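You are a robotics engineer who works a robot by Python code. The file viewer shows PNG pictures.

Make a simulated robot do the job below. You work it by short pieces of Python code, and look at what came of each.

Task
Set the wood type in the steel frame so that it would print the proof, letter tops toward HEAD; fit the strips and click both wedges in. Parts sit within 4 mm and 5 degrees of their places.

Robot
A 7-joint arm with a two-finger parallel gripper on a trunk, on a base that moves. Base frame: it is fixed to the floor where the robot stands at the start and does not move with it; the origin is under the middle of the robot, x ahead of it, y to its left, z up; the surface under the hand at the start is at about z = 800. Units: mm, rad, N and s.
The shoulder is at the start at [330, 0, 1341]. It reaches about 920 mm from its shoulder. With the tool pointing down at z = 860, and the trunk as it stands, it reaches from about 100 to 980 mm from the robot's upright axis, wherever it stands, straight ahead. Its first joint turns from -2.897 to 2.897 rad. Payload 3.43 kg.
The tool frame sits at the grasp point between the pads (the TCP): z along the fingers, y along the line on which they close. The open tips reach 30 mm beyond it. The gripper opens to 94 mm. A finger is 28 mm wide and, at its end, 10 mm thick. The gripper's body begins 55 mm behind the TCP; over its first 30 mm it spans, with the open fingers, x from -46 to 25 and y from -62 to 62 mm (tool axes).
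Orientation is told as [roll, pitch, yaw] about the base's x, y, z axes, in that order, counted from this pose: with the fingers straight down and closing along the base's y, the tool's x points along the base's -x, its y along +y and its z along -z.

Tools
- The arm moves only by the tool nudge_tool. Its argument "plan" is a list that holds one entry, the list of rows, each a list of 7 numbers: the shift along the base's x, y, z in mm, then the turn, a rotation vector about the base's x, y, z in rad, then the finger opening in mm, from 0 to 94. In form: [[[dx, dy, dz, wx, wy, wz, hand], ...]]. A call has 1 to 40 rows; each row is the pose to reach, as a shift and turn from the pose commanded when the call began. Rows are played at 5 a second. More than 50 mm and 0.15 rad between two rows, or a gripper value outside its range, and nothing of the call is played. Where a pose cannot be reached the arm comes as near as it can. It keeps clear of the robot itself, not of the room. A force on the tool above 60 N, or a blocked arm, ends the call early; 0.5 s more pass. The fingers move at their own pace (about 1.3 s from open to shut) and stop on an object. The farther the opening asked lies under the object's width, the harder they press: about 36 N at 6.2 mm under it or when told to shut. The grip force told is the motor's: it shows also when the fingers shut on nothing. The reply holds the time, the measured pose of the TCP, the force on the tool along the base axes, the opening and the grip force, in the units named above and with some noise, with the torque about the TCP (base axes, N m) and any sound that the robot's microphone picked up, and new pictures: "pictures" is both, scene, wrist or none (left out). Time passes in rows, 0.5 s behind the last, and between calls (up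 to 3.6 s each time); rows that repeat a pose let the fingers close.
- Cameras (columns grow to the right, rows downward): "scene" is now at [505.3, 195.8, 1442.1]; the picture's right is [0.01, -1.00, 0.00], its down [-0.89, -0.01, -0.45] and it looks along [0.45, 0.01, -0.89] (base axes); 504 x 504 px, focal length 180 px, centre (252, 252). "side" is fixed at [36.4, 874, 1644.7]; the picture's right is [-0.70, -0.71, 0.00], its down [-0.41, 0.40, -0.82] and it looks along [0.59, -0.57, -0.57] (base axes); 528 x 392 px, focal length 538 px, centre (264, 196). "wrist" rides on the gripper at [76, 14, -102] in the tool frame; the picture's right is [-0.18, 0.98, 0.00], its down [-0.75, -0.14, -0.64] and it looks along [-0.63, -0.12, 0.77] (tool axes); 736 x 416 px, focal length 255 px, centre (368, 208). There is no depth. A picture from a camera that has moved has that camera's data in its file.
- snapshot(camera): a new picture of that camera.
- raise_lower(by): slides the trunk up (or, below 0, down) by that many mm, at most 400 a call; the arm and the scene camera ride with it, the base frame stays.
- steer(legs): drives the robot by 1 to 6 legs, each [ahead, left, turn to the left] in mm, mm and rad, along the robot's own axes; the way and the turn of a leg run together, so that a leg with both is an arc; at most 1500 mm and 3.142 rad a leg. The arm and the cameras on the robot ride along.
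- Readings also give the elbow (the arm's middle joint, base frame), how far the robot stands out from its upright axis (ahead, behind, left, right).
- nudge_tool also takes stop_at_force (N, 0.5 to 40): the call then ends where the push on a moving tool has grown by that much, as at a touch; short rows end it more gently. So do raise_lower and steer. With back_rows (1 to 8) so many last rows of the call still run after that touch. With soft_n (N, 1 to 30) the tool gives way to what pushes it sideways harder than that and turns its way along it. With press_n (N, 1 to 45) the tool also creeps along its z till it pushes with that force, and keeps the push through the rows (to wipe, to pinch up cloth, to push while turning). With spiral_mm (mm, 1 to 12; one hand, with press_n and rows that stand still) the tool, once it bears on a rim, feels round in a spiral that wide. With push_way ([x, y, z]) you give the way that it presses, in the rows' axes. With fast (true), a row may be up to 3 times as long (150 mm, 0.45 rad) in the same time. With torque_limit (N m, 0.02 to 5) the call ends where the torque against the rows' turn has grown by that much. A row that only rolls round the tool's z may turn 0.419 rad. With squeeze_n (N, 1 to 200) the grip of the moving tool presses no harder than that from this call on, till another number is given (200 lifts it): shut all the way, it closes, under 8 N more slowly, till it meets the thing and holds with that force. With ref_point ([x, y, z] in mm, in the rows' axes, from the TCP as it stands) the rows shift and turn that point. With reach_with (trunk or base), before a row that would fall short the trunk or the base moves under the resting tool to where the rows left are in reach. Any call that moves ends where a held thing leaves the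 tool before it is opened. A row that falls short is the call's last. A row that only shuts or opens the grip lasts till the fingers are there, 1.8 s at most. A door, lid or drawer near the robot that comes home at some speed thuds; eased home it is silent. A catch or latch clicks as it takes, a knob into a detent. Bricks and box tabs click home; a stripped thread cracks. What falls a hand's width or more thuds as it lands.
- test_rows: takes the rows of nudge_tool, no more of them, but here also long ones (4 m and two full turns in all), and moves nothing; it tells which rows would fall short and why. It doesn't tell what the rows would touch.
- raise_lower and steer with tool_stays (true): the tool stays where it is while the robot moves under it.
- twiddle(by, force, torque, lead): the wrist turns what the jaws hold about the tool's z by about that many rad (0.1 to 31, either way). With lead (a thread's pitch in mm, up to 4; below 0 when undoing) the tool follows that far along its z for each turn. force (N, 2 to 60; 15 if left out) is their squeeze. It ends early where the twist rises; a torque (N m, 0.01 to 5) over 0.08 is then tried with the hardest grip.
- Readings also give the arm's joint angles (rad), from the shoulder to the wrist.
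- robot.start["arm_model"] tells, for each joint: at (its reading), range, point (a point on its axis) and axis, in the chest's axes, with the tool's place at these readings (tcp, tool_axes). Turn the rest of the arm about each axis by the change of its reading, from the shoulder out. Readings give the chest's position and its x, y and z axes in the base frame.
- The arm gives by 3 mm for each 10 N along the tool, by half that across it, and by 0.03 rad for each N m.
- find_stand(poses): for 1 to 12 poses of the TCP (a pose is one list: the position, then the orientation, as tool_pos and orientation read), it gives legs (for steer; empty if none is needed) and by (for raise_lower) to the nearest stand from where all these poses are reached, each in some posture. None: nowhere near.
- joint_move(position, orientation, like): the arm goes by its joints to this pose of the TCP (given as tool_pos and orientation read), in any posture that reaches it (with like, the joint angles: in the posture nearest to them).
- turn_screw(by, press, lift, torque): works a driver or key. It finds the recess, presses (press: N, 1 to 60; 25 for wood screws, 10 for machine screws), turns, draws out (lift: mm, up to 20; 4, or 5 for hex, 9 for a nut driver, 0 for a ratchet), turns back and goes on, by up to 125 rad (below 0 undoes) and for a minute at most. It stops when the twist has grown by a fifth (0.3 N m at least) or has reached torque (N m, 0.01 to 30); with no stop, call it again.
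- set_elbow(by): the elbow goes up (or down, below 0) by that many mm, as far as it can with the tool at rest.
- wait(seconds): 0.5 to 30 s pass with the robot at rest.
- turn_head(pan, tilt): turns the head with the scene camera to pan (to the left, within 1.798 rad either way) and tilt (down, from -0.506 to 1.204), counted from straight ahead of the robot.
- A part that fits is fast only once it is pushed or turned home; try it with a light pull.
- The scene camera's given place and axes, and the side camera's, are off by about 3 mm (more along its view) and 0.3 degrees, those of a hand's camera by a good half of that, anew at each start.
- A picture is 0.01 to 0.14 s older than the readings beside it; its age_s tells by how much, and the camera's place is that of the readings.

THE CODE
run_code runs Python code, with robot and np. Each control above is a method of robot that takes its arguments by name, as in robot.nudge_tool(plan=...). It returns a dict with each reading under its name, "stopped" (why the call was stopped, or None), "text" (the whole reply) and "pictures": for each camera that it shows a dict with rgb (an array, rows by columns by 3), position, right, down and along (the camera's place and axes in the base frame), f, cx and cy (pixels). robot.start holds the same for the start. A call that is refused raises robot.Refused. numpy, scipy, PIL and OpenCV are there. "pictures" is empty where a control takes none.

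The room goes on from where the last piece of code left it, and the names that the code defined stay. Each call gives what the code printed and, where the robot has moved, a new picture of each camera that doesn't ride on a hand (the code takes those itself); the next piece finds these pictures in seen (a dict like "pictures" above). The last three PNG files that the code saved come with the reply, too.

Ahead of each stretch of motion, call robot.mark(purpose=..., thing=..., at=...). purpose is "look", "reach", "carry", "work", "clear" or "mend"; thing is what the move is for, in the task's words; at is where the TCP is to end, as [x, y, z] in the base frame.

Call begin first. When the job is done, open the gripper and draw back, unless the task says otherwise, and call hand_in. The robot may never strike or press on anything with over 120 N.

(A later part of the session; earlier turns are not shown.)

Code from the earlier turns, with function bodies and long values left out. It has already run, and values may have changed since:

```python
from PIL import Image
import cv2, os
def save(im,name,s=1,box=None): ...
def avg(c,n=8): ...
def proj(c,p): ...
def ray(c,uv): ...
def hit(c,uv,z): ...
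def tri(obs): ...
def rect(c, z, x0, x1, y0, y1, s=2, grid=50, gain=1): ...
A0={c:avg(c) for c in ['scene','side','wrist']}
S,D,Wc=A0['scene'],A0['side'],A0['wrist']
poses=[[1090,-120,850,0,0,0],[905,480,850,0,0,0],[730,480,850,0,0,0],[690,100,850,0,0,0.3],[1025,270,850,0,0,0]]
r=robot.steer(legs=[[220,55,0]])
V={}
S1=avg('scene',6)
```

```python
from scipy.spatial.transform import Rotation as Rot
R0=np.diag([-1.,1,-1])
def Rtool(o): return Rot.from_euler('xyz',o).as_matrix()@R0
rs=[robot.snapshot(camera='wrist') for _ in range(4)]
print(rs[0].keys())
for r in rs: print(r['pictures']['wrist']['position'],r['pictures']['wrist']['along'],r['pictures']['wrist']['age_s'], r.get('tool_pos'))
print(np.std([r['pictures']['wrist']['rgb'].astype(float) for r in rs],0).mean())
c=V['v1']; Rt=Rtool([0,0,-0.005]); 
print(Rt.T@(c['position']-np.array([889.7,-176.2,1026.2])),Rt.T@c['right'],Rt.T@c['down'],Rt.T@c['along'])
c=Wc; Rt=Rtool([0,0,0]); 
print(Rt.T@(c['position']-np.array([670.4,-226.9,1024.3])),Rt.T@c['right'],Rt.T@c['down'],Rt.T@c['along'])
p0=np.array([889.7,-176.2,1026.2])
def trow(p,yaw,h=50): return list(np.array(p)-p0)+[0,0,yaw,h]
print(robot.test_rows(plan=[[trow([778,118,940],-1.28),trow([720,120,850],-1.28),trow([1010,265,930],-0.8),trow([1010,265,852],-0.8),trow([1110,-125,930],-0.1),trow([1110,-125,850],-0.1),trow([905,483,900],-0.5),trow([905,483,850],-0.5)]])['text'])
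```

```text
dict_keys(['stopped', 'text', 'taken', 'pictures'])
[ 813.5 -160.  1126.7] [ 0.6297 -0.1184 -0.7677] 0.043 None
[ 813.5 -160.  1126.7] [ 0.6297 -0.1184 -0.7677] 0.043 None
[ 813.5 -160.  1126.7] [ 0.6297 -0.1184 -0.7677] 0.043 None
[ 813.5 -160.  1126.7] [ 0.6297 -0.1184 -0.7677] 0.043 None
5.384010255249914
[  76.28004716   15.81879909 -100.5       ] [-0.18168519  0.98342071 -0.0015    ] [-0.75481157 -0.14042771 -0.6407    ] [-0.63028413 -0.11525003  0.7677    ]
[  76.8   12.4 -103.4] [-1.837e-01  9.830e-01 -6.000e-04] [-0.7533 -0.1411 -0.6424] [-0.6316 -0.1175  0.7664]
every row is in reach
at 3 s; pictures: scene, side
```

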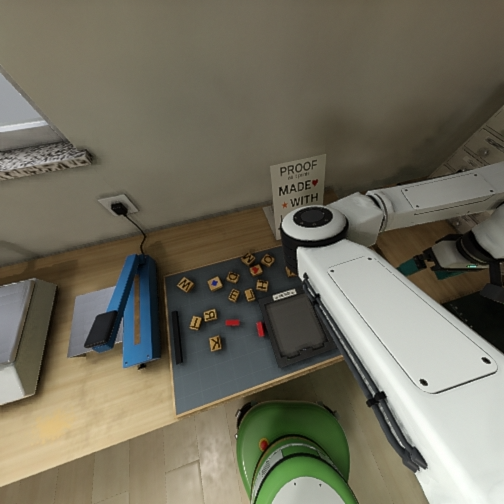

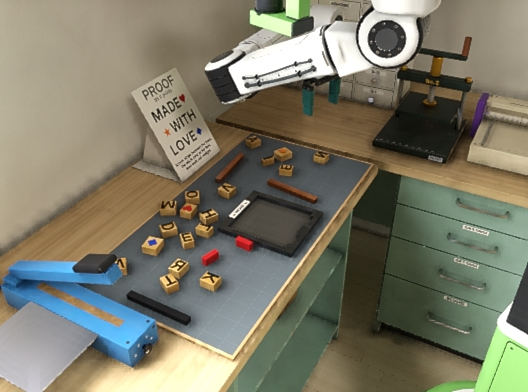

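```python
CAM_T=np.array([76.4,14.1,-101.9])
CAM_R=np.stack([R0.T@Wc['right'],R0.T@Wc['down'],R0.T@Wc['along']],1)
u_,_,vt_=np.linalg.svd(CAM_R);CAM_R=u_@vt_
def toolpose(c):
    M=np.stack([c['right'],c['down'],c['along']],1);u,_,vt=np.linalg.svd(M);R=(u@vt)@CAM_R.T
    return c['position']-R@CAM_T,R
def eul(R): return Rot.from_matrix(R@R0.T).as_euler('xyz')
def wsnap(): return robot.snapshot(camera='wrist')['pictures']['wrist']
p_,R_=toolpose(V['v1'])
cmd={'p':p_.copy(),'yaw':eul(R_)[2],'h':94.}
LOG=[]
def status(r,show=True):
    c=wsnap();p,R=toolpose(c);e=eul(R)
    LOG.append((p,R,np.array(r['tool_pos']),np.array(r['orientation']),cmd['p'].copy(),cmd['yaw'],r['joint angles']))
    if show:
        print('t',r['clock'],'stop',r['stopped'],'| p',p.round(1),'err',(p-cmd['p']).round(1),'rpy',np.degrees(e).round(2),'cmdyaw',round(np.degrees(cmd['yaw']),2),'| F',r['wrist_force'],'T',r['wrist_torque'],'open',r['opening'],'grip',r['finger_force'],'| q',np.round(r['joint angles'],2),'elb',r['elbow'])
        for l in r['text'].split('\n'):
            if any(w in l.lower() for w in ['sound','click','thud','short','heard','stop']): print('   >>',l)
    return p,e
def path(wps,v=42,w=0.14,round_=25,acc=14):
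    # wps: list of (x,y,z,yaw,hand) absolute; rounded corners, eased speed
    K=[np.r_[cmd['p'],cmd['yaw'],cmd['h']]]+[np.array(x,float) for x in wps]
    sc=np.array([1,1,1,v/w,0.02])
    pts=[K[0]]
    for i in range(1,len(K)-1):
        a,b,c=K[i-1],K[i],K[i+1]
        la=np.linalg.norm((b-a)*sc);lc=np.linalg.norm((c-b)*sc)
        if la<1e-6 or lc<1e-6: pts.append(b);continue
        s=b+(a-b)*min(round_/la,.5);e=b+(c-b)*min(round_/lc,.5)
        for t in np.linspace(0,1,9): pts.append((1-t)**2*s+2*t*(1-t)*b+t*t*e)
    pts.append(K[-1]);pts=np.array(pts)
    d=np.diff(pts,axis=0)
    ds=np.maximum(np.maximum(np.linalg.norm(d[:,:3],axis=1),np.abs(d[:,3])*v/w),1e-6)
    s=np.r_[0,np.cumsum(ds)];L=s[-1]
    n=1
    while True:
        st=np.array([min(v,acc*(i+.7),acc*(n-i-.4)) for i in range(n)])
        if st.sum()>=L:break
        n+=1
    ss=np.cumsum(st)*L/st.sum()
    return np.stack([np.interp(ss,s,pts[:,k]) for k in range(5)],1)
def play(rows,show=True,**kw):
    rows=np.array(rows,float)
    for i in range(0,len(rows),40):
        ch=rows[i:i+40]
        pl=[[float(x) for x in (*(q[:3]-cmd['p']),0,0,q[3]-cmd['yaw'],min(94,max(0,q[4])))] for q in ch]
        r=robot.nudge_tool(plan=[pl],**kw)
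        cmd['p']=ch[-1,:3].copy();cmd['yaw']=ch[-1,3];cmd['h']=ch[-1,4]
        if r['stopped']:
            p,R=toolpose(wsnap());cmd['p']=p.copy()
            y=eul(R)[2];cmd['yaw']=y+2*np.pi*round((cmd['yaw']-y)/2/np.pi)
            break
    status(r,show);return r
def go(wps,v=42,w=0.14,round_=25,acc=14,**kw): return play(path(wps,v,w,round_,acc),**kw)
robot.mark(purpose="look",thing="steel frame, on the way to the type M",at=[778,118,945])
r=go([(778,118,945,np.radians(-73.5),52)])
print(r['text'])
V['v2']=avg('wrist',8)
save(np.clip(V['v2']['rgb'],0,255),'a.png',2)
save(rect(V['v2'],822,650,940,-40,260,4,gain=1.2),'b.png')
```

```text
t 5.5 stop None | p [777.2 118.3 945.1] err [-0.8  0.3  0.1] rpy [ 3.000e-02 -1.000e-02 -7.356e+01] cmdyaw -73.5 | F [-1.2, 0.1, -0.5] T [-0.01, 0.01, 0.0] open 52.6 grip 0.2 | q [-1.33  1.46  2.17  2.31 -1.07 -1.22  0.18] elb [669.5, 402.2, 1280.6]
clock: 5.5
tool_pos: [777.8, 116.1, 946.2]
orientation: [0.001, -0.003, -1.285]
wrist_force: [-1.2, 0.1, -0.5]
wrist_torque: [-0.01, 0.01, 0.0]
opening: 52.6
finger_force: 0.2
joint angles: [-1.328, 1.463, 2.166, 2.306, -1.066, -1.22, 0.18]
elbow: [669.5, 402.2, 1280.6]
joints allow a turn about the tool's z of: [0.0, -3.84]
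trunk travel left (down, up): [-536.0, 74.0]
robot x, y, heading: [219.6, 53.2, 0.001]
stands out: [666.0, 450.0, 420.0, 323.0]
chest position: [552.2, 53.6, 1342.6]
chest axes: [[1.0, -0.0031, -0.0002], [0.0031, 1.0, -0.0001], [0.0002, 0.0001, 1.0]]
head pan, tilt: [0.012, 1.1]
at 5 s; pictures: scene, side, a.png, b.png
```

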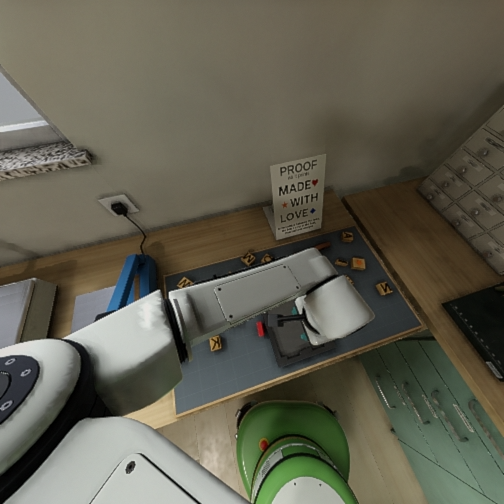

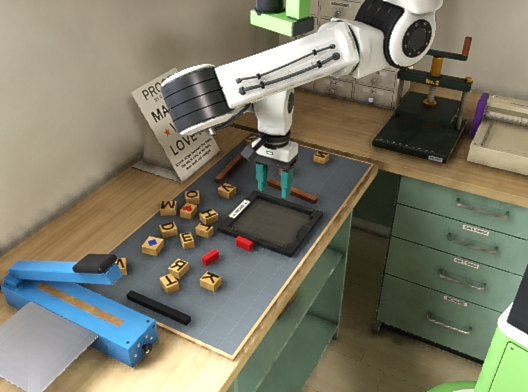

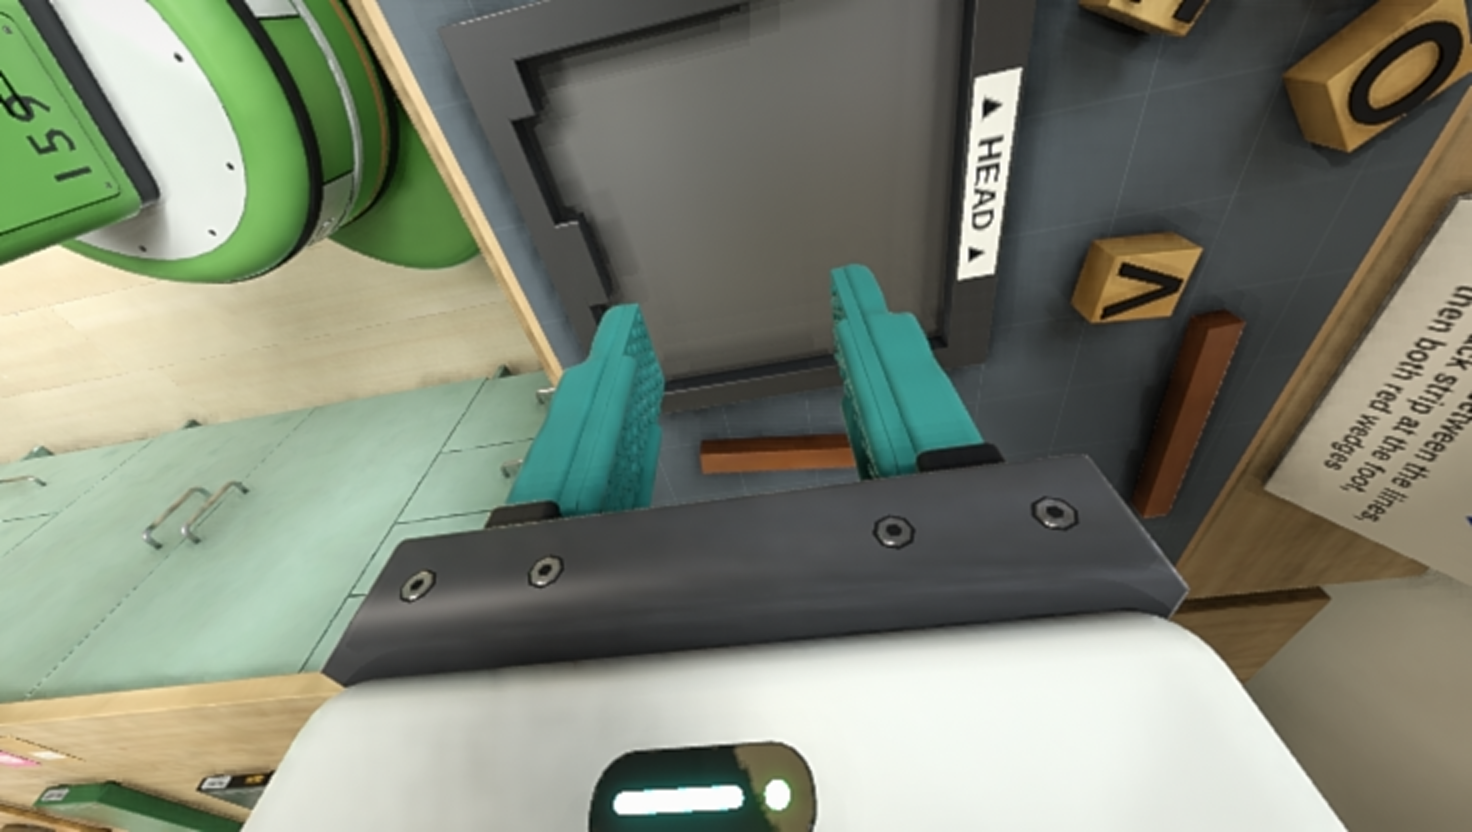

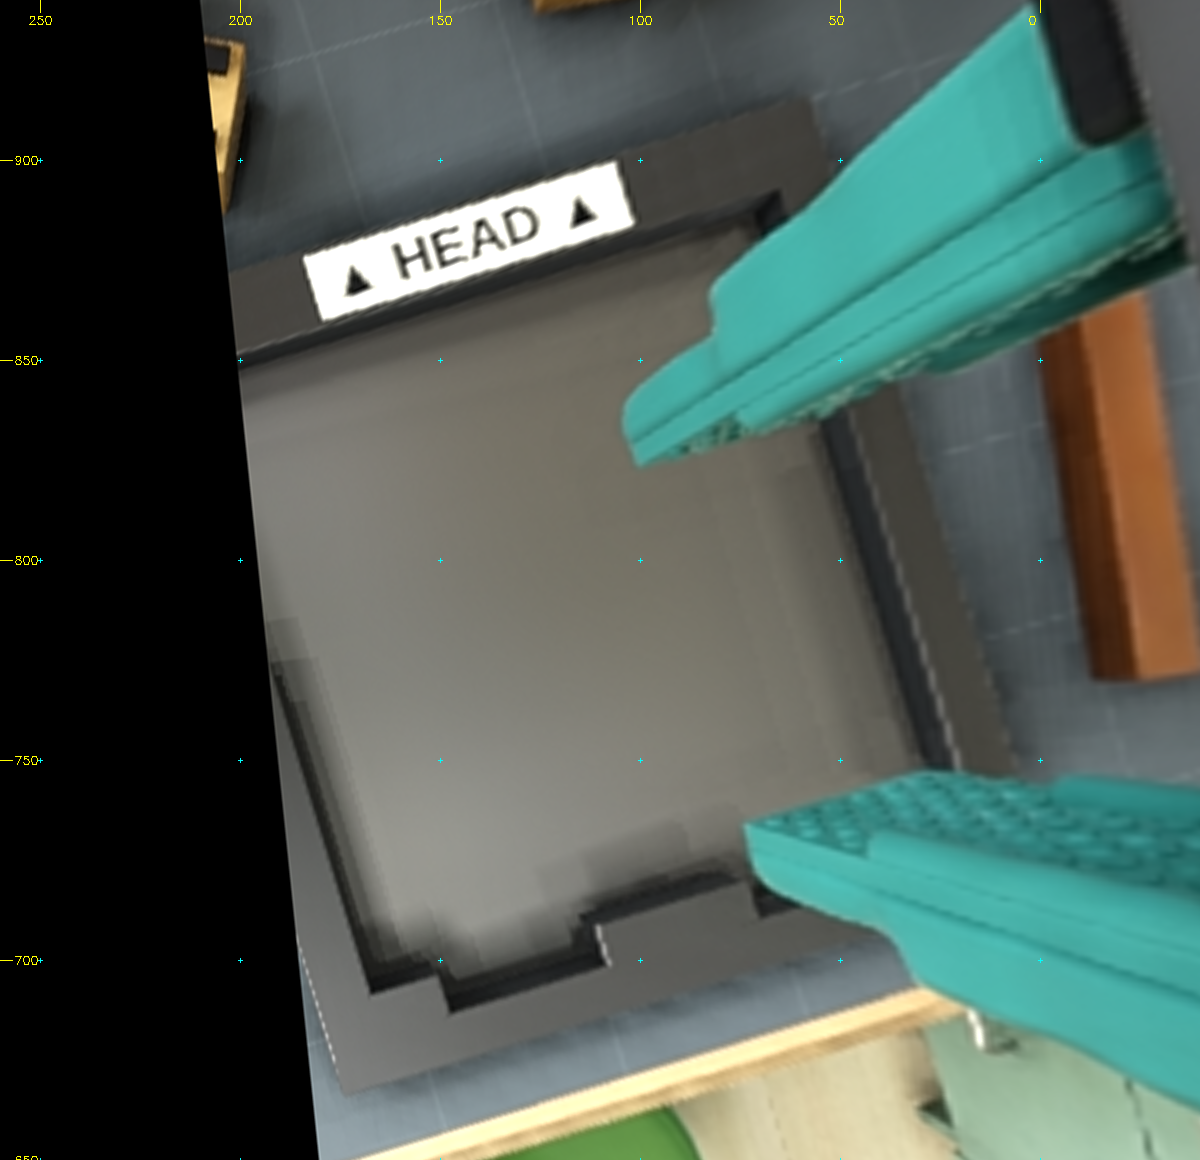

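```python
V['v0']=Wc
def ob(c,x,y,z): return (c,proj(c,[x,y,z]))
print(tri([ob(V['v2'],900,105.5,822),ob(Wc,901.8,108.3,822),ob(V['v1'],894,98.7,832)]))
print(tri([ob(V['v2'],884,101.25,822),ob(Wc,885,102.7,822),ob(V['v1'],879.3,96,832)]))
print(tri([ob(V['v2'],892.5,65,822),ob(Wc,893.7,67.7,822),ob(V['v1'],887.7,60,832)]))
TH=np.radians(17.0);O=np.array([790.,113.])
def f2b(l,h,z=0):
    l,h,z=np.broadcast_arrays(l,h,z)
    return np.stack([O[0]+h*np.cos(TH)-l*np.sin(TH),O[1]+h*np.sin(TH)+l*np.cos(TH),z+0.],-1)
def b2f(p):
    d=np.asarray(p)[...,:2]-O
    return np.stack([-d[...,0]*np.sin(TH)+d[...,1]*np.cos(TH),d[...,0]*np.cos(TH)+d[...,1]*np.sin(TH)],-1)
def samp(c,p):
    uv=proj(c,p).astype(np.float32)-0.5
    return cv2.remap(c['rgb'].astype(np.float32),uv[...,0],uv[...,1],cv2.INTER_CUBIC)
def frect(c,z,l0=-110,l1=110,h0=-115,h1=115,s=5,gain=1.3,grid=10):
    jj,ii=np.meshgrid(np.arange(int((l1-l0)*s)),np.arange(int((h1-h0)*s)))
    a=np.clip(samp(c,f2b(l1-(jj+.5)/s,h1-(ii+.5)/s,z))*gain,0,255).astype(np.uint8)
    if grid:
        for h in range(int(np.ceil(h0/grid))*grid,int(h1)+1,grid):
            i=int((h1-h)*s);cv2.line(a,(0,i),(8,i),(255,255,0),1);cv2.putText(a,str(h),(10,i+4),0,.35,(255,255,0),1)
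            for l in range(int(np.ceil(l0/grid))*grid,int(l1)+1,grid):
                cv2.circle(a,(int((l1-l)*s),i),1,(0,255,255),-1)
        for l in range(int(np.ceil(l0/grid))*grid,int(l1)+1,grid):
            j=int((l1-l)*s);cv2.line(a,(j,0),(j,8),(255,255,0),1);cv2.putText(a,str(l),(j-10,20),0,.35,(255,255,0),1)
    return a
save(frect(V['v2'],824,gain=1.6),'a.png');save(frect(Wc,824),'b.png')
save(np.clip(V['v2']['rgb']*1.5,0,255),'c.png',7,(200,0,340,180))
```

```text
(array([897.87915061, 105.85501714, 824.4943909 ]), [array([-1. ,  0.6]), array([ 0.5, -0.7]), array([-0.3,  2. ])])
(array([882.30727813, 101.78904998, 824.32935178]), [array([-0.7,  0.4]), array([ 1.2, -0.4]), array([-1.7,  1.9])])
(array([890.78893634,  65.93367876, 824.23999519]), [array([-0.6,  0.3]), array([ 0.4, -0.4]), array([-0.3,  1.3])])
at 5 s; pictures: a.png, b.png, c.png
```

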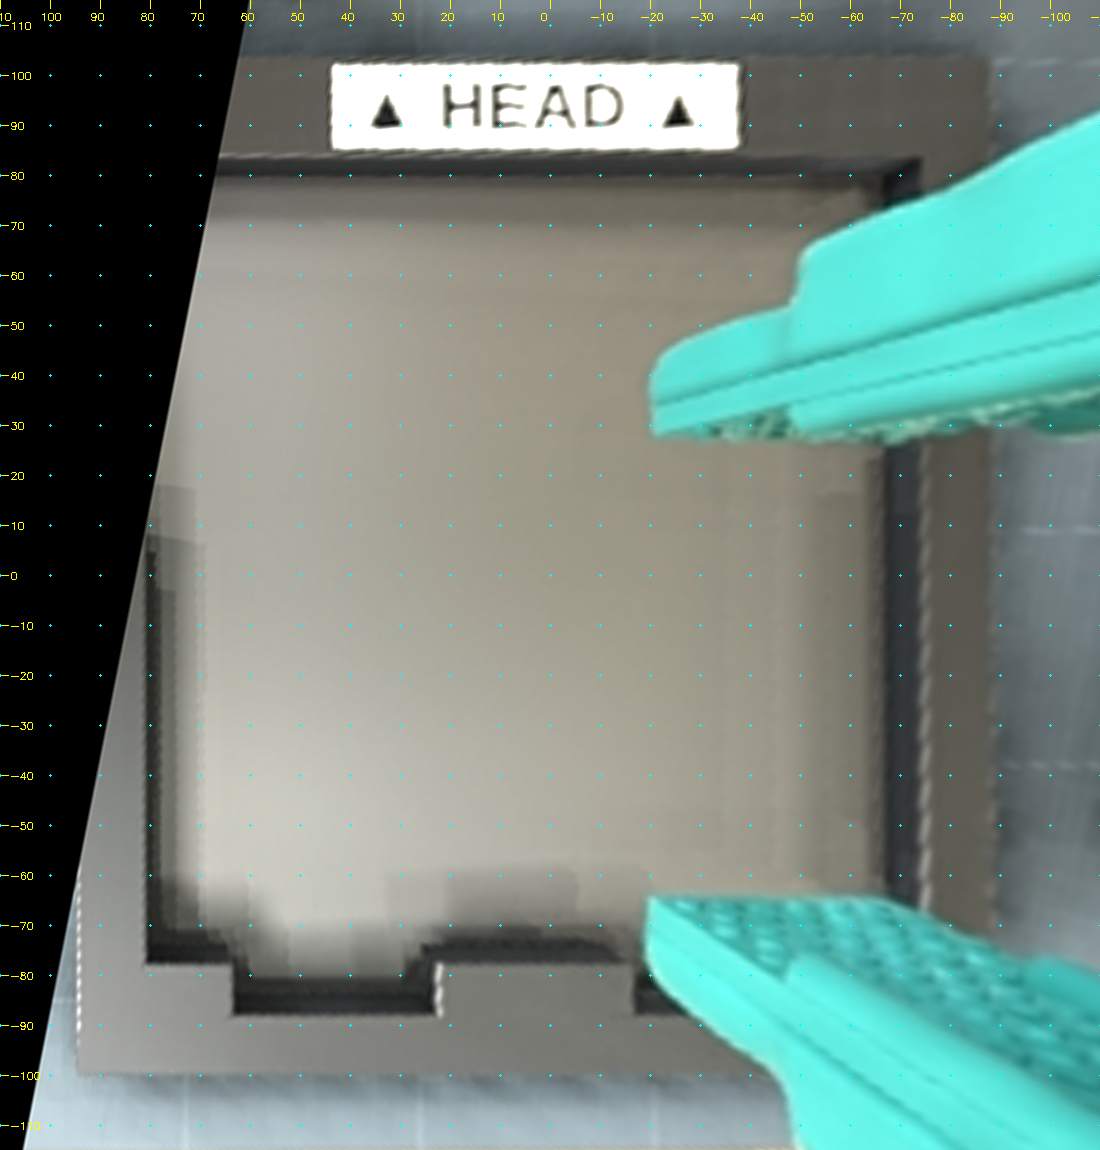

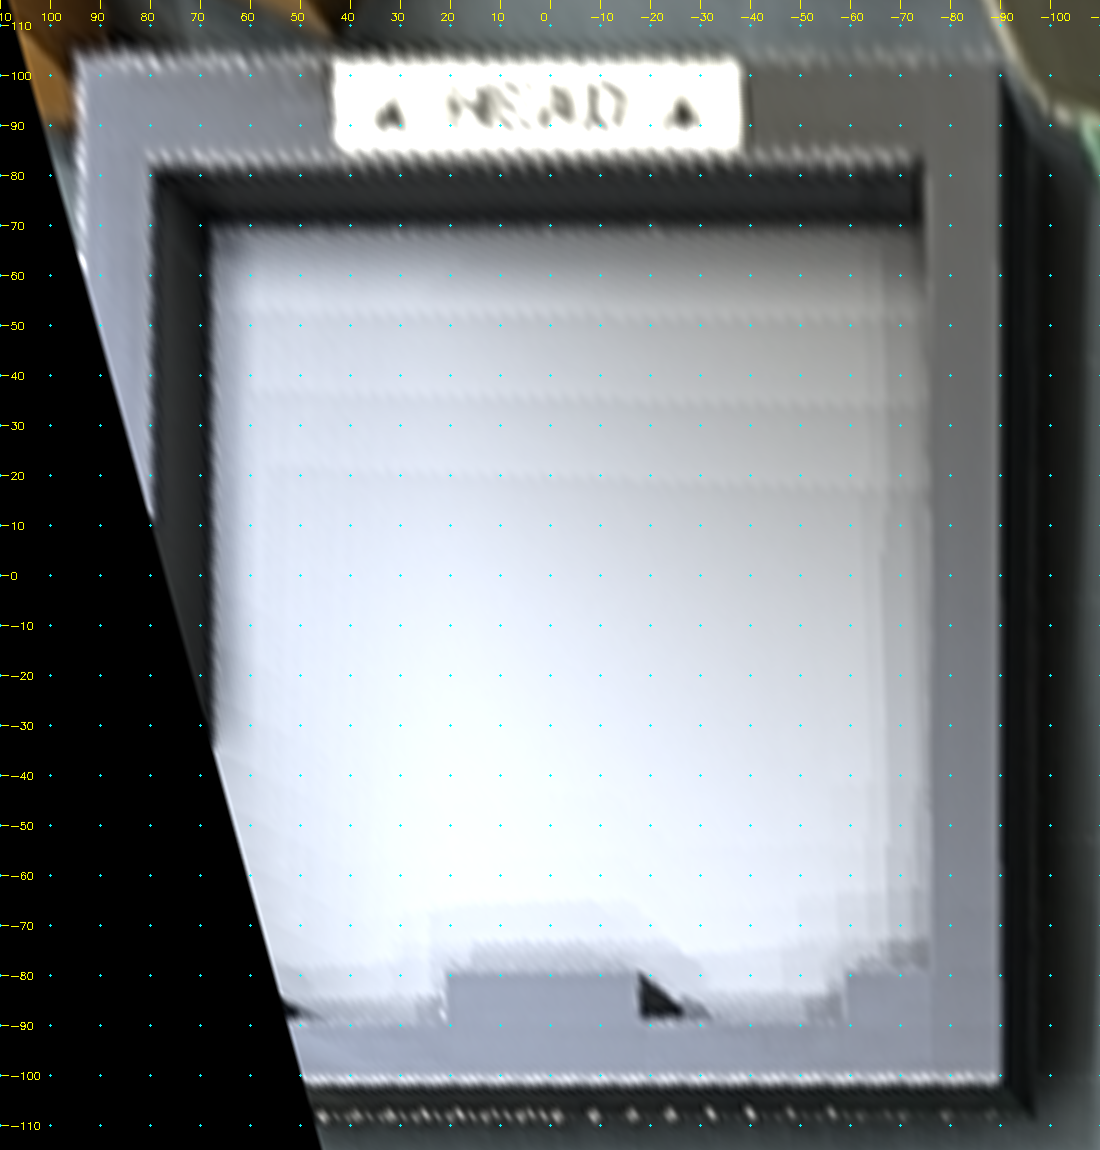

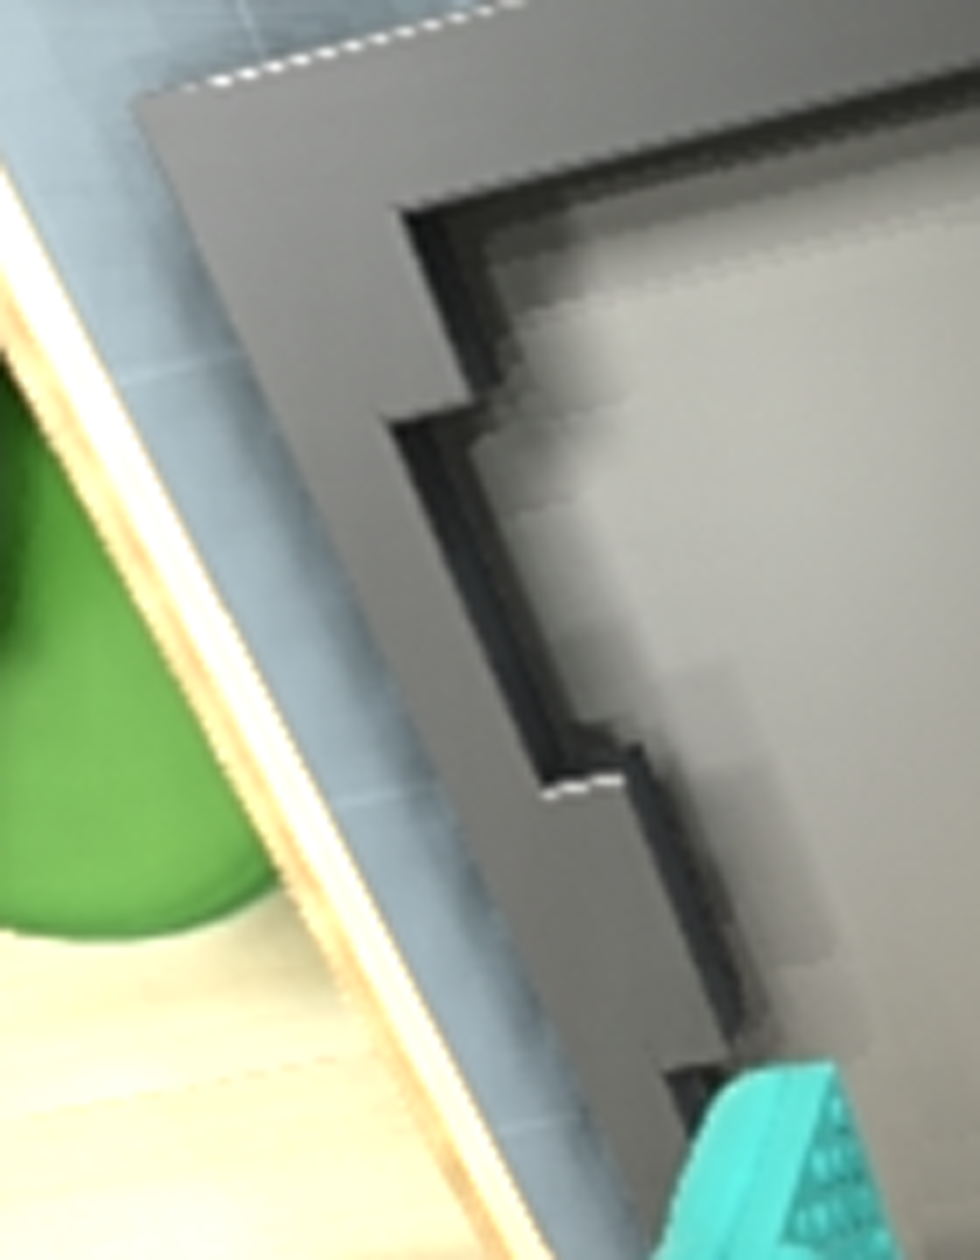

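```python
from scipy.optimize import least_squares
from scipy.ndimage import map_coordinates, gaussian_filter1d
MOUNT=np.zeros(6)  # correction in tool frame: dpos, drot
def corr(c,m=None):
    m=MOUNT if m is None else m
    p,R=toolpose(c)
    Rc=R@Rot.from_rotvec(m[3:]).as_matrix()@CAM_R
    d=dict(c);d['position']=p+R@(CAM_T+m[:3]);d['right'],d['down'],d['along']=Rc[:,0],Rc[:,1],Rc[:,2];d['raw']=c
    return d
def boxpts(b):
    # b: x,y,yaw(dir of letter top / long axis), w(across), d(along), z0,z1
    x,y,a,w,d,z0,z1=b[:7]
    e=np.array([np.cos(a),np.sin(a)]);l=np.array([-e[1],e[0]])
    q=[np.array([x,y])+s*d/2*e+t*w/2*l for s,t in [(1,1),(1,-1),(-1,-1),(-1,1)]]
    return np.array([[*k,z1] for k in q]+[[*k,z0] for k in q])
def boxedges(b,c):
    P_=boxpts(b);cen=P_.mean(0);vis=[]
    for i in range(4):
        j=(i+1)%4;m=(P_[i]+P_[j])/2;n=m-cen;n[2]=0;n/=np.linalg.norm(n)
        v=c['position']-m;vis.append(n@v/np.linalg.norm(v))
    E=[]
    for i in range(4):
        j=(i+1)%4
        if vis[i]>0.16: E+= [(i,j,'in'),(i+4,j+4,'sil')]
        elif vis[i]<0.02: E.append((i,j,'sil'))
        a,b_=vis[i-1],vis[i]
        if (a>0.16 and b_<0.02) or (b_>0.16 and a<0.02): E.append((i,i+4,'sil'))
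    return E
def handmask(c):
    a=c['rgb'];m=((a[...,1]-a[...,0])>28)&((a[...,2]-a[...,0])>18)&((a[...,1]-a[...,2])>-4)
    m=cv2.morphologyEx(m.astype(np.uint8),cv2.MORPH_OPEN,np.ones((2,2),np.uint8))
    m=cv2.morphologyEx(m,cv2.MORPH_CLOSE,np.ones((9,9),np.uint8))
    cv2.fillPoly(m,[np.array([[160,340],[195,266],[548,224],[598,296],[680,416],[110,416]])],1)
    return cv2.dilate(m,np.ones((5,5),np.uint8))>0
def edge_meas(c,A,B,kind,rng=3.,nseg=2,mask=None,wood=False,trim=.12):
    a,b=proj(c,A),proj(c,B);L=np.linalg.norm(b-a)
    if L<6: return []
    t=(b-a)/L;n=np.array([-t[1],t[0]]);out=[]
    nseg=max(1,min(nseg if L<90 else int(L/35),int(L/9)))
    offs=np.arange(-rng-2,rng+2.01,.25)
    for k in range(nseg):
        f=trim+(1-2*trim)*(k+np.linspace(0,1,max(6,int(L/nseg))))/nseg
        pts=a+f[:,None]*(b-a)
        g=pts[:,None,:]+offs[None,:,None]*n
        H,W_=c['rgb'].shape[:2]
        ok=(g[...,0].min(1)>1)&(g[...,0].max(1)<W_-1)&(g[...,1].min(1)>1)&(g[...,1].max(1)<H-1)
        if mask is not None:
            ok&=~mask[np.clip(pts[:,1].astype(int),0,H-1),np.clip(pts[:,0].astype(int),0,W_-1)]
        if ok.sum()<max(4,len(ok)*.5): continue
        g=g[ok]
        v=np.stack([map_coordinates(c['rgb'][...,ch],[g[...,1]-.5,g[...,0]-.5],order=1) for ch in range(3)],-1)
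        v=np.median(v,0)
        if wood and kind=='sil': v=(v[:,0:1]-v[:,2:3])*1.5
        d=np.linalg.norm(gaussian_filter1d(v,2,axis=0,order=1),axis=1)*4
        sc=d*np.exp(-.5*(offs/(rng*.9))**2)
        pk=[i for i in range(1,len(d)-1) if d[i]>=d[i-1] and d[i]>=d[i+1] and abs(offs[i])<=rng]
        if not pk: continue
        i=max(pk,key=lambda i:sc[i])
        if d[i]<4: continue
        o=offs[i]+.25*.5*(d[i-1]-d[i+1])/(d[i-1]-2*d[i]+d[i+1]-1e-9)
        out.append((pts[ok].mean(0)+o*n,min(1,d[i]/20)))
    return out
def linedist(c,A,B,q):
    a,b=proj(c,A),proj(c,B);t=(b-a)/np.linalg.norm(b-a);return (q-a)@np.array([-t[1],t[0]])
def box_meas(b,c,rng,wood=True,skip=()):
    if 'mask' not in c: c['mask']=handmask(c) if c['rgb'].shape[1]==736 else None
    P_=boxpts(b);M=[]
    for i,j,k in boxedges(b,c):
        if (i,j) in skip: continue
        for q,w in edge_meas(c,P_[i],P_[j],k,rng,mask=c['mask'],wood=wood): M.append((i,j,q,w*(1 if k=='sil' else .6)))
    return M
def fitbox(b0,cams,free=(0,1,2,3,4),rngs=(5,3,2,1.5),wood=True,skip=()):
    b=np.array(b0,float);free=list(free)
    for rng in rngs:
        Ms=[box_meas(b,c,rng,wood,skip) for c in cams]
        bb=b.copy()
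        def res(x):
            bb[free]=x;P_=boxpts(bb)
            return np.array([w*linedist(c,P_[i],P_[j],q) for c,M in zip(cams,Ms) for i,j,q,w in M]+list(0.02*(x-b[free])))
        s=least_squares(res,b[free],loss='soft_l1',f_scale=.4);b[free]=s.x
    return b,float(np.sqrt(np.mean(s.fun**2))),sum(len(M) for M in Ms)
def overlay(c,bs,s=8,pad=14,gain=1.2):
    uv=np.concatenate([proj(c,boxpts(b)) for b in bs]);H,W_=c['rgb'].shape[:2]
    x0,y0=np.maximum(uv.min(0).astype(int)-pad,0);x1,y1=np.minimum(uv.max(0).astype(int)+pad,[W_,H])
    a=cv2.resize(np.clip(c['rgb'][y0:y1,x0:x1]*gain,0,255).astype(np.uint8),None,fx=s,fy=s,interpolation=cv2.INTER_CUBIC)
    for b in bs:
        q=(proj(c,boxpts(b))-[x0,y0])*s-.5
        for i,j,k in boxedges(b,c): cv2.line(a,tuple(np.round(q[i]*16).astype(int)),tuple(np.round(q[j]*16).astype(int)),(0,255,0) if (i,j)!=(0,1) else (255,0,255),1,cv2.LINE_AA,4)
    return a
def tile(ims,name,W=1500):
    rows=[];cur=[];w=0
    for a in ims:
        if w+a.shape[1]>W and cur: rows.append(cur);cur=[];w=0
        cur.append(a);w+=a.shape[1]+4
    rows.append(cur);H=sum(max(a.shape[0] for a in r)+4 for r in rows)
    out=np.zeros((H,max(sum(a.shape[1]+4 for a in r) for r in rows),3),np.uint8);y=0
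    for r in rows:
        x=0
        for a in r: out[y:y+a.shape[0],x:x+a.shape[1]]=a;x+=a.shape[1]+4
        y+=max(a.shape[0] for a in r)+4
    Image.fromarray(out).save(name)
def pb(n,b,*x): print(n,np.round(b[:2],1),round(np.degrees(b[2]),1),np.round(b[3:],1),*[round(k,2) for k in x])
rad=np.radians
B={'V':[963,109,rad(190),31,36,810,832],'E2':[927,-78,rad(31),24,36,810,832],'star':[994,-138,rad(172),42,36,810,832],'A':[1110,-126,rad(-96),31,36,810,832],'N':[902,-202,rad(15),31,36,810,832],'O':[1006,192,rad(-38),33,36,810,832]}
ims=[]
for n,vs in [('V',['v0','v1','v2']),('E2',['v1']),('star',['v1']),('A',['v1']),('N',['v0','v1']),('O',['v0','v1','v2'])]:
    cs=[V[k] for k in vs]
    b,e,k=fitbox(B[n],cs,free=(0,1,2,3,4,5,6) if len(vs)>1 else (0,1,2,3,4,5));B[n]=b;pb(n,b,e,k)
    ims+=[overlay(c,[b],5,8) for c in cs]
tile(ims,'a.png')
```

```text
V [965.2 110.2] 192.3 [ 32.9  36.6 811.2 830.7] 0.43 37
E2 [925.7 -78.4] 34.0 [ 25.7  33.2 803.1 832. ] 0.11 12
star [ 992.7 -137.7] 170.6 [ 42.   36.9 813.2 832. ] 0.02 9
A [1111.6 -123.6] -100.4 [ 28.8  35.5 807.5 832. ] 0.17 8
N [ 901. -205.] 15.7 [ 31.9  36.5 813.  832. ] 0.27 16
O [1003.4  194.4] -37.3 [ 32.   31.8 811.6 833.8] 0.51 30
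at 5 s; pictures: a.png
```

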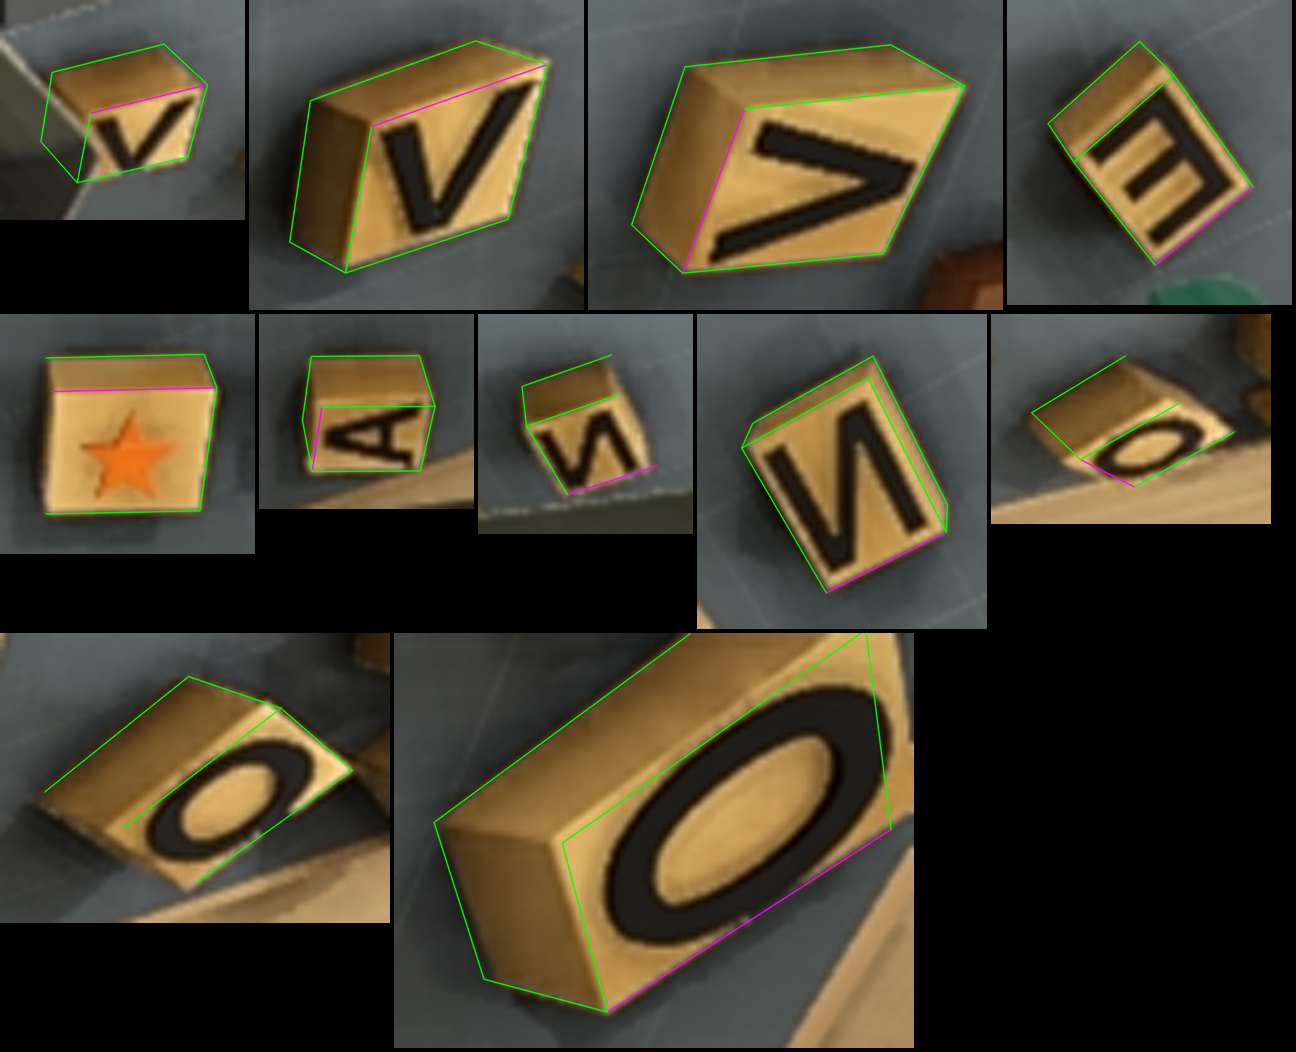

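```python
def cornerfit(b0,obs,free):
    b=np.array(b0,float);free=list(free)
    def res(x):
        bb=b.copy();bb[free]=x;P_=boxpts(bb)
        return np.concatenate([proj(c,P_[i])-uv for c,i,uv in obs])
    s=least_squares(res,b[free]);b[free]=s.x;return b,np.abs(s.fun).max()
B['s1']=[1047,15,rad(-70),12,153,811,823];B['s2']=[846,-22,rad(7.5),13,153,811,823]
ims=[]
for n,vs in [('s1',['v1','v2']),('s2',['v0','v1','v2'])]:
    cs=[V[k] for k in vs]
    b,e,k=fitbox(B[n],cs,free=(0,1,2,3,4,5,6),rngs=(6,4,3,2,1.5));B[n]=b;pb(n,b,e,k)
    ims+=[overlay(c,[b],4,8) for c in cs]
tile(ims,'a.png')
D2=avg('side',12)
save(np.clip(D2['rgb']*1.5,0,255),'b.png',8,(115,225,275,335))
save(np.clip(S1['rgb']*1.4,0,255),'c.png',9,(160,245,290,375))
```

```text
s1 [1048.8   20.9] -67.8 [4.000e-01 1.554e+02 8.062e+02 8.200e+02] 0.2 14
s2 [846.  -18.9] 10.4 [ 15.9 152.2 810.3 823.5] 0.19 22
at 5 s; pictures: a.png, b.png, c.png
```

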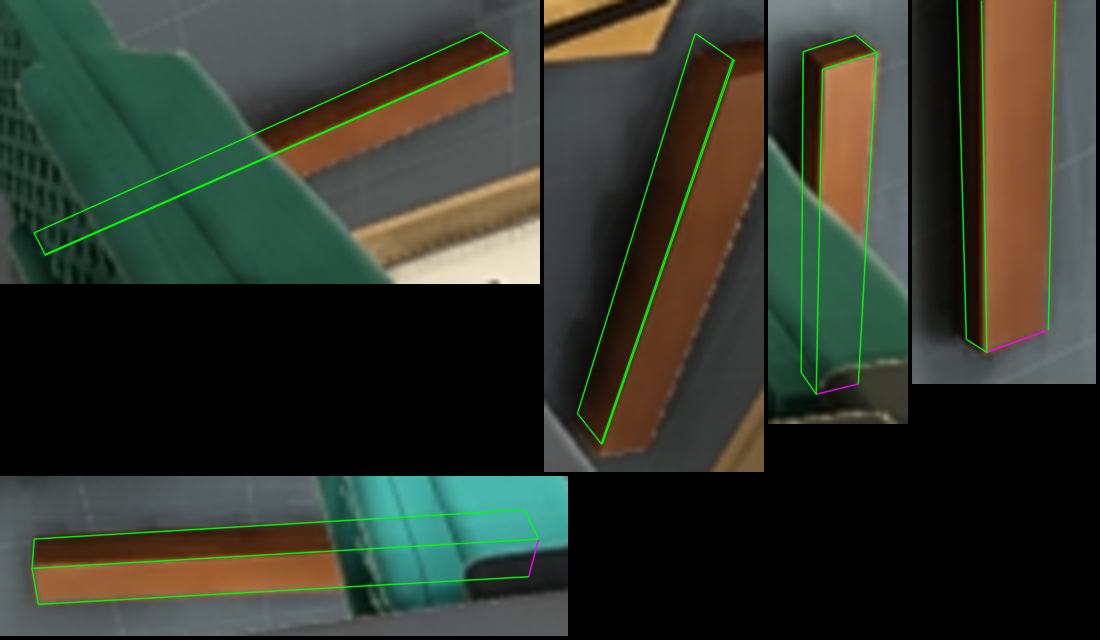

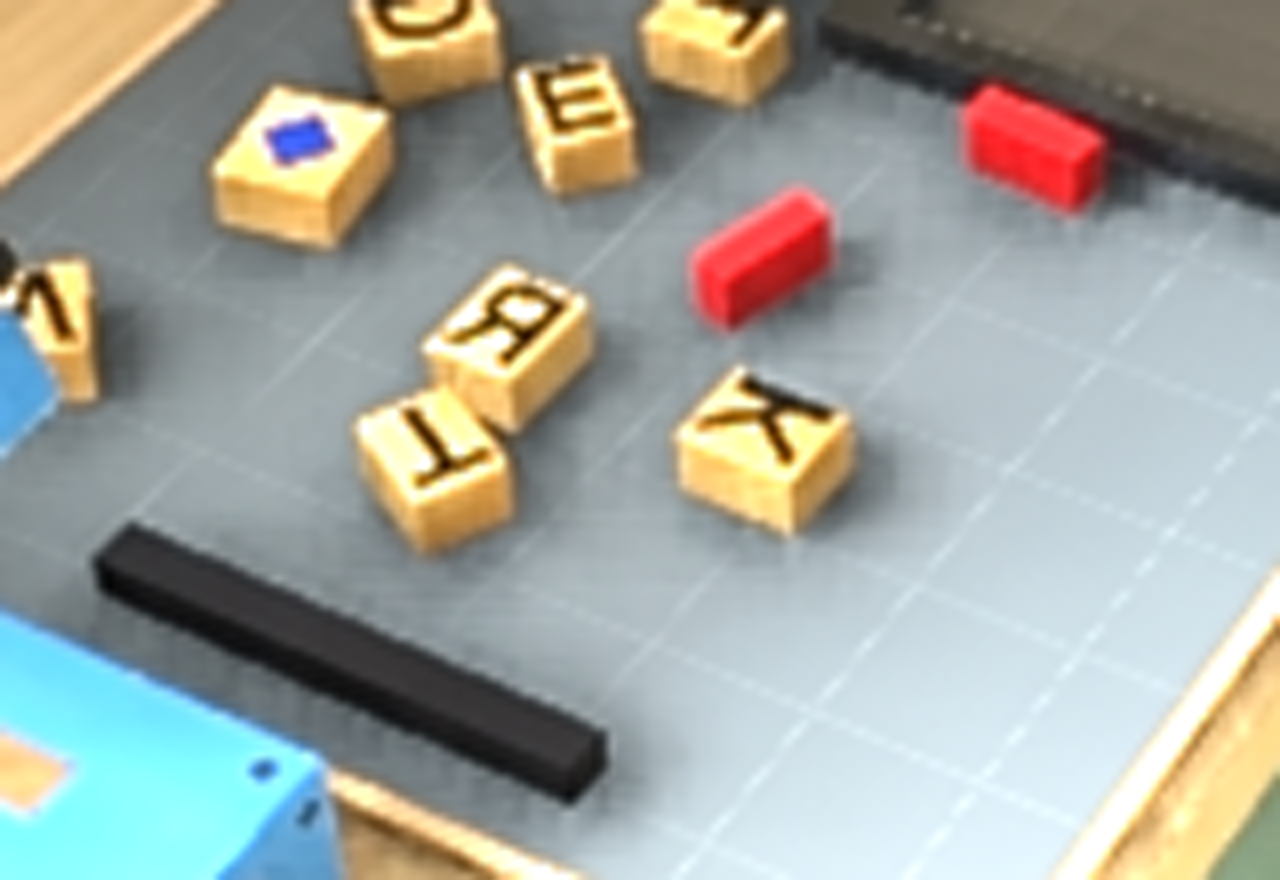

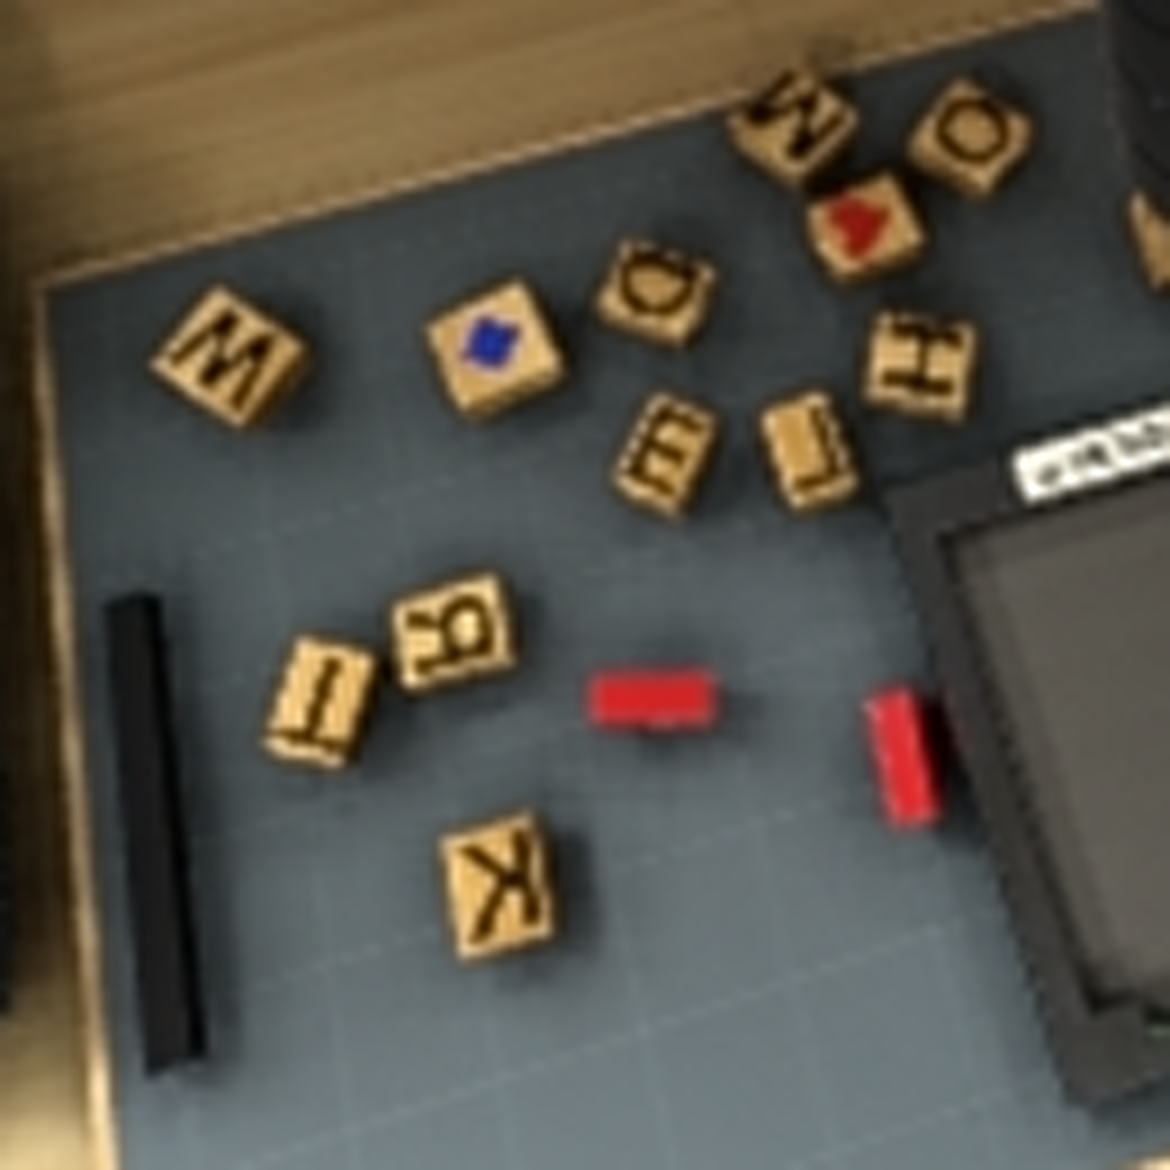

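```python
ims=[rect(Wc,832,975,1050,225,300,6,grid=25,gain=1.5),rect(A0['side'],832,975,1050,225,300,6,grid=25,gain=1.8),rect(S1,832,975,1050,225,300,6,grid=25,gain=2)]
tile(ims,'a.png')
save(rect(S1,832,690,1060,170,540,3.5,grid=50,gain=1.6),'b.png')
ims=[]
for k,op in [('v1',94),('v2',52.6)]:
    c=V[k];p,R=toolpose(c)
    for sg in (1,-1):
        q=proj(c,p+np.array([[14,sg*op/2,30],[-14,sg*op/2,30],[14,sg*(op/2+10),30],[14,sg*op/2,0]])@R.T)
        x0,y0=(q[0]-[22,15]).astype(int)
        a=cv2.resize(np.clip(c['rgb'][y0:y0+60,x0:x0+44]*1.4,0,255).astype(np.uint8),None,fx=8,fy=8,interpolation=cv2.INTER_CUBIC)
        for w in q: cv2.drawMarker(a,tuple(((w-[x0,y0])*8).astype(int)),(255,0,0),0,9,1)
        ims.append(a)
tile(ims,'c.png')
```

```text
at 5 s; pictures: a.png, b.png, c.png
```

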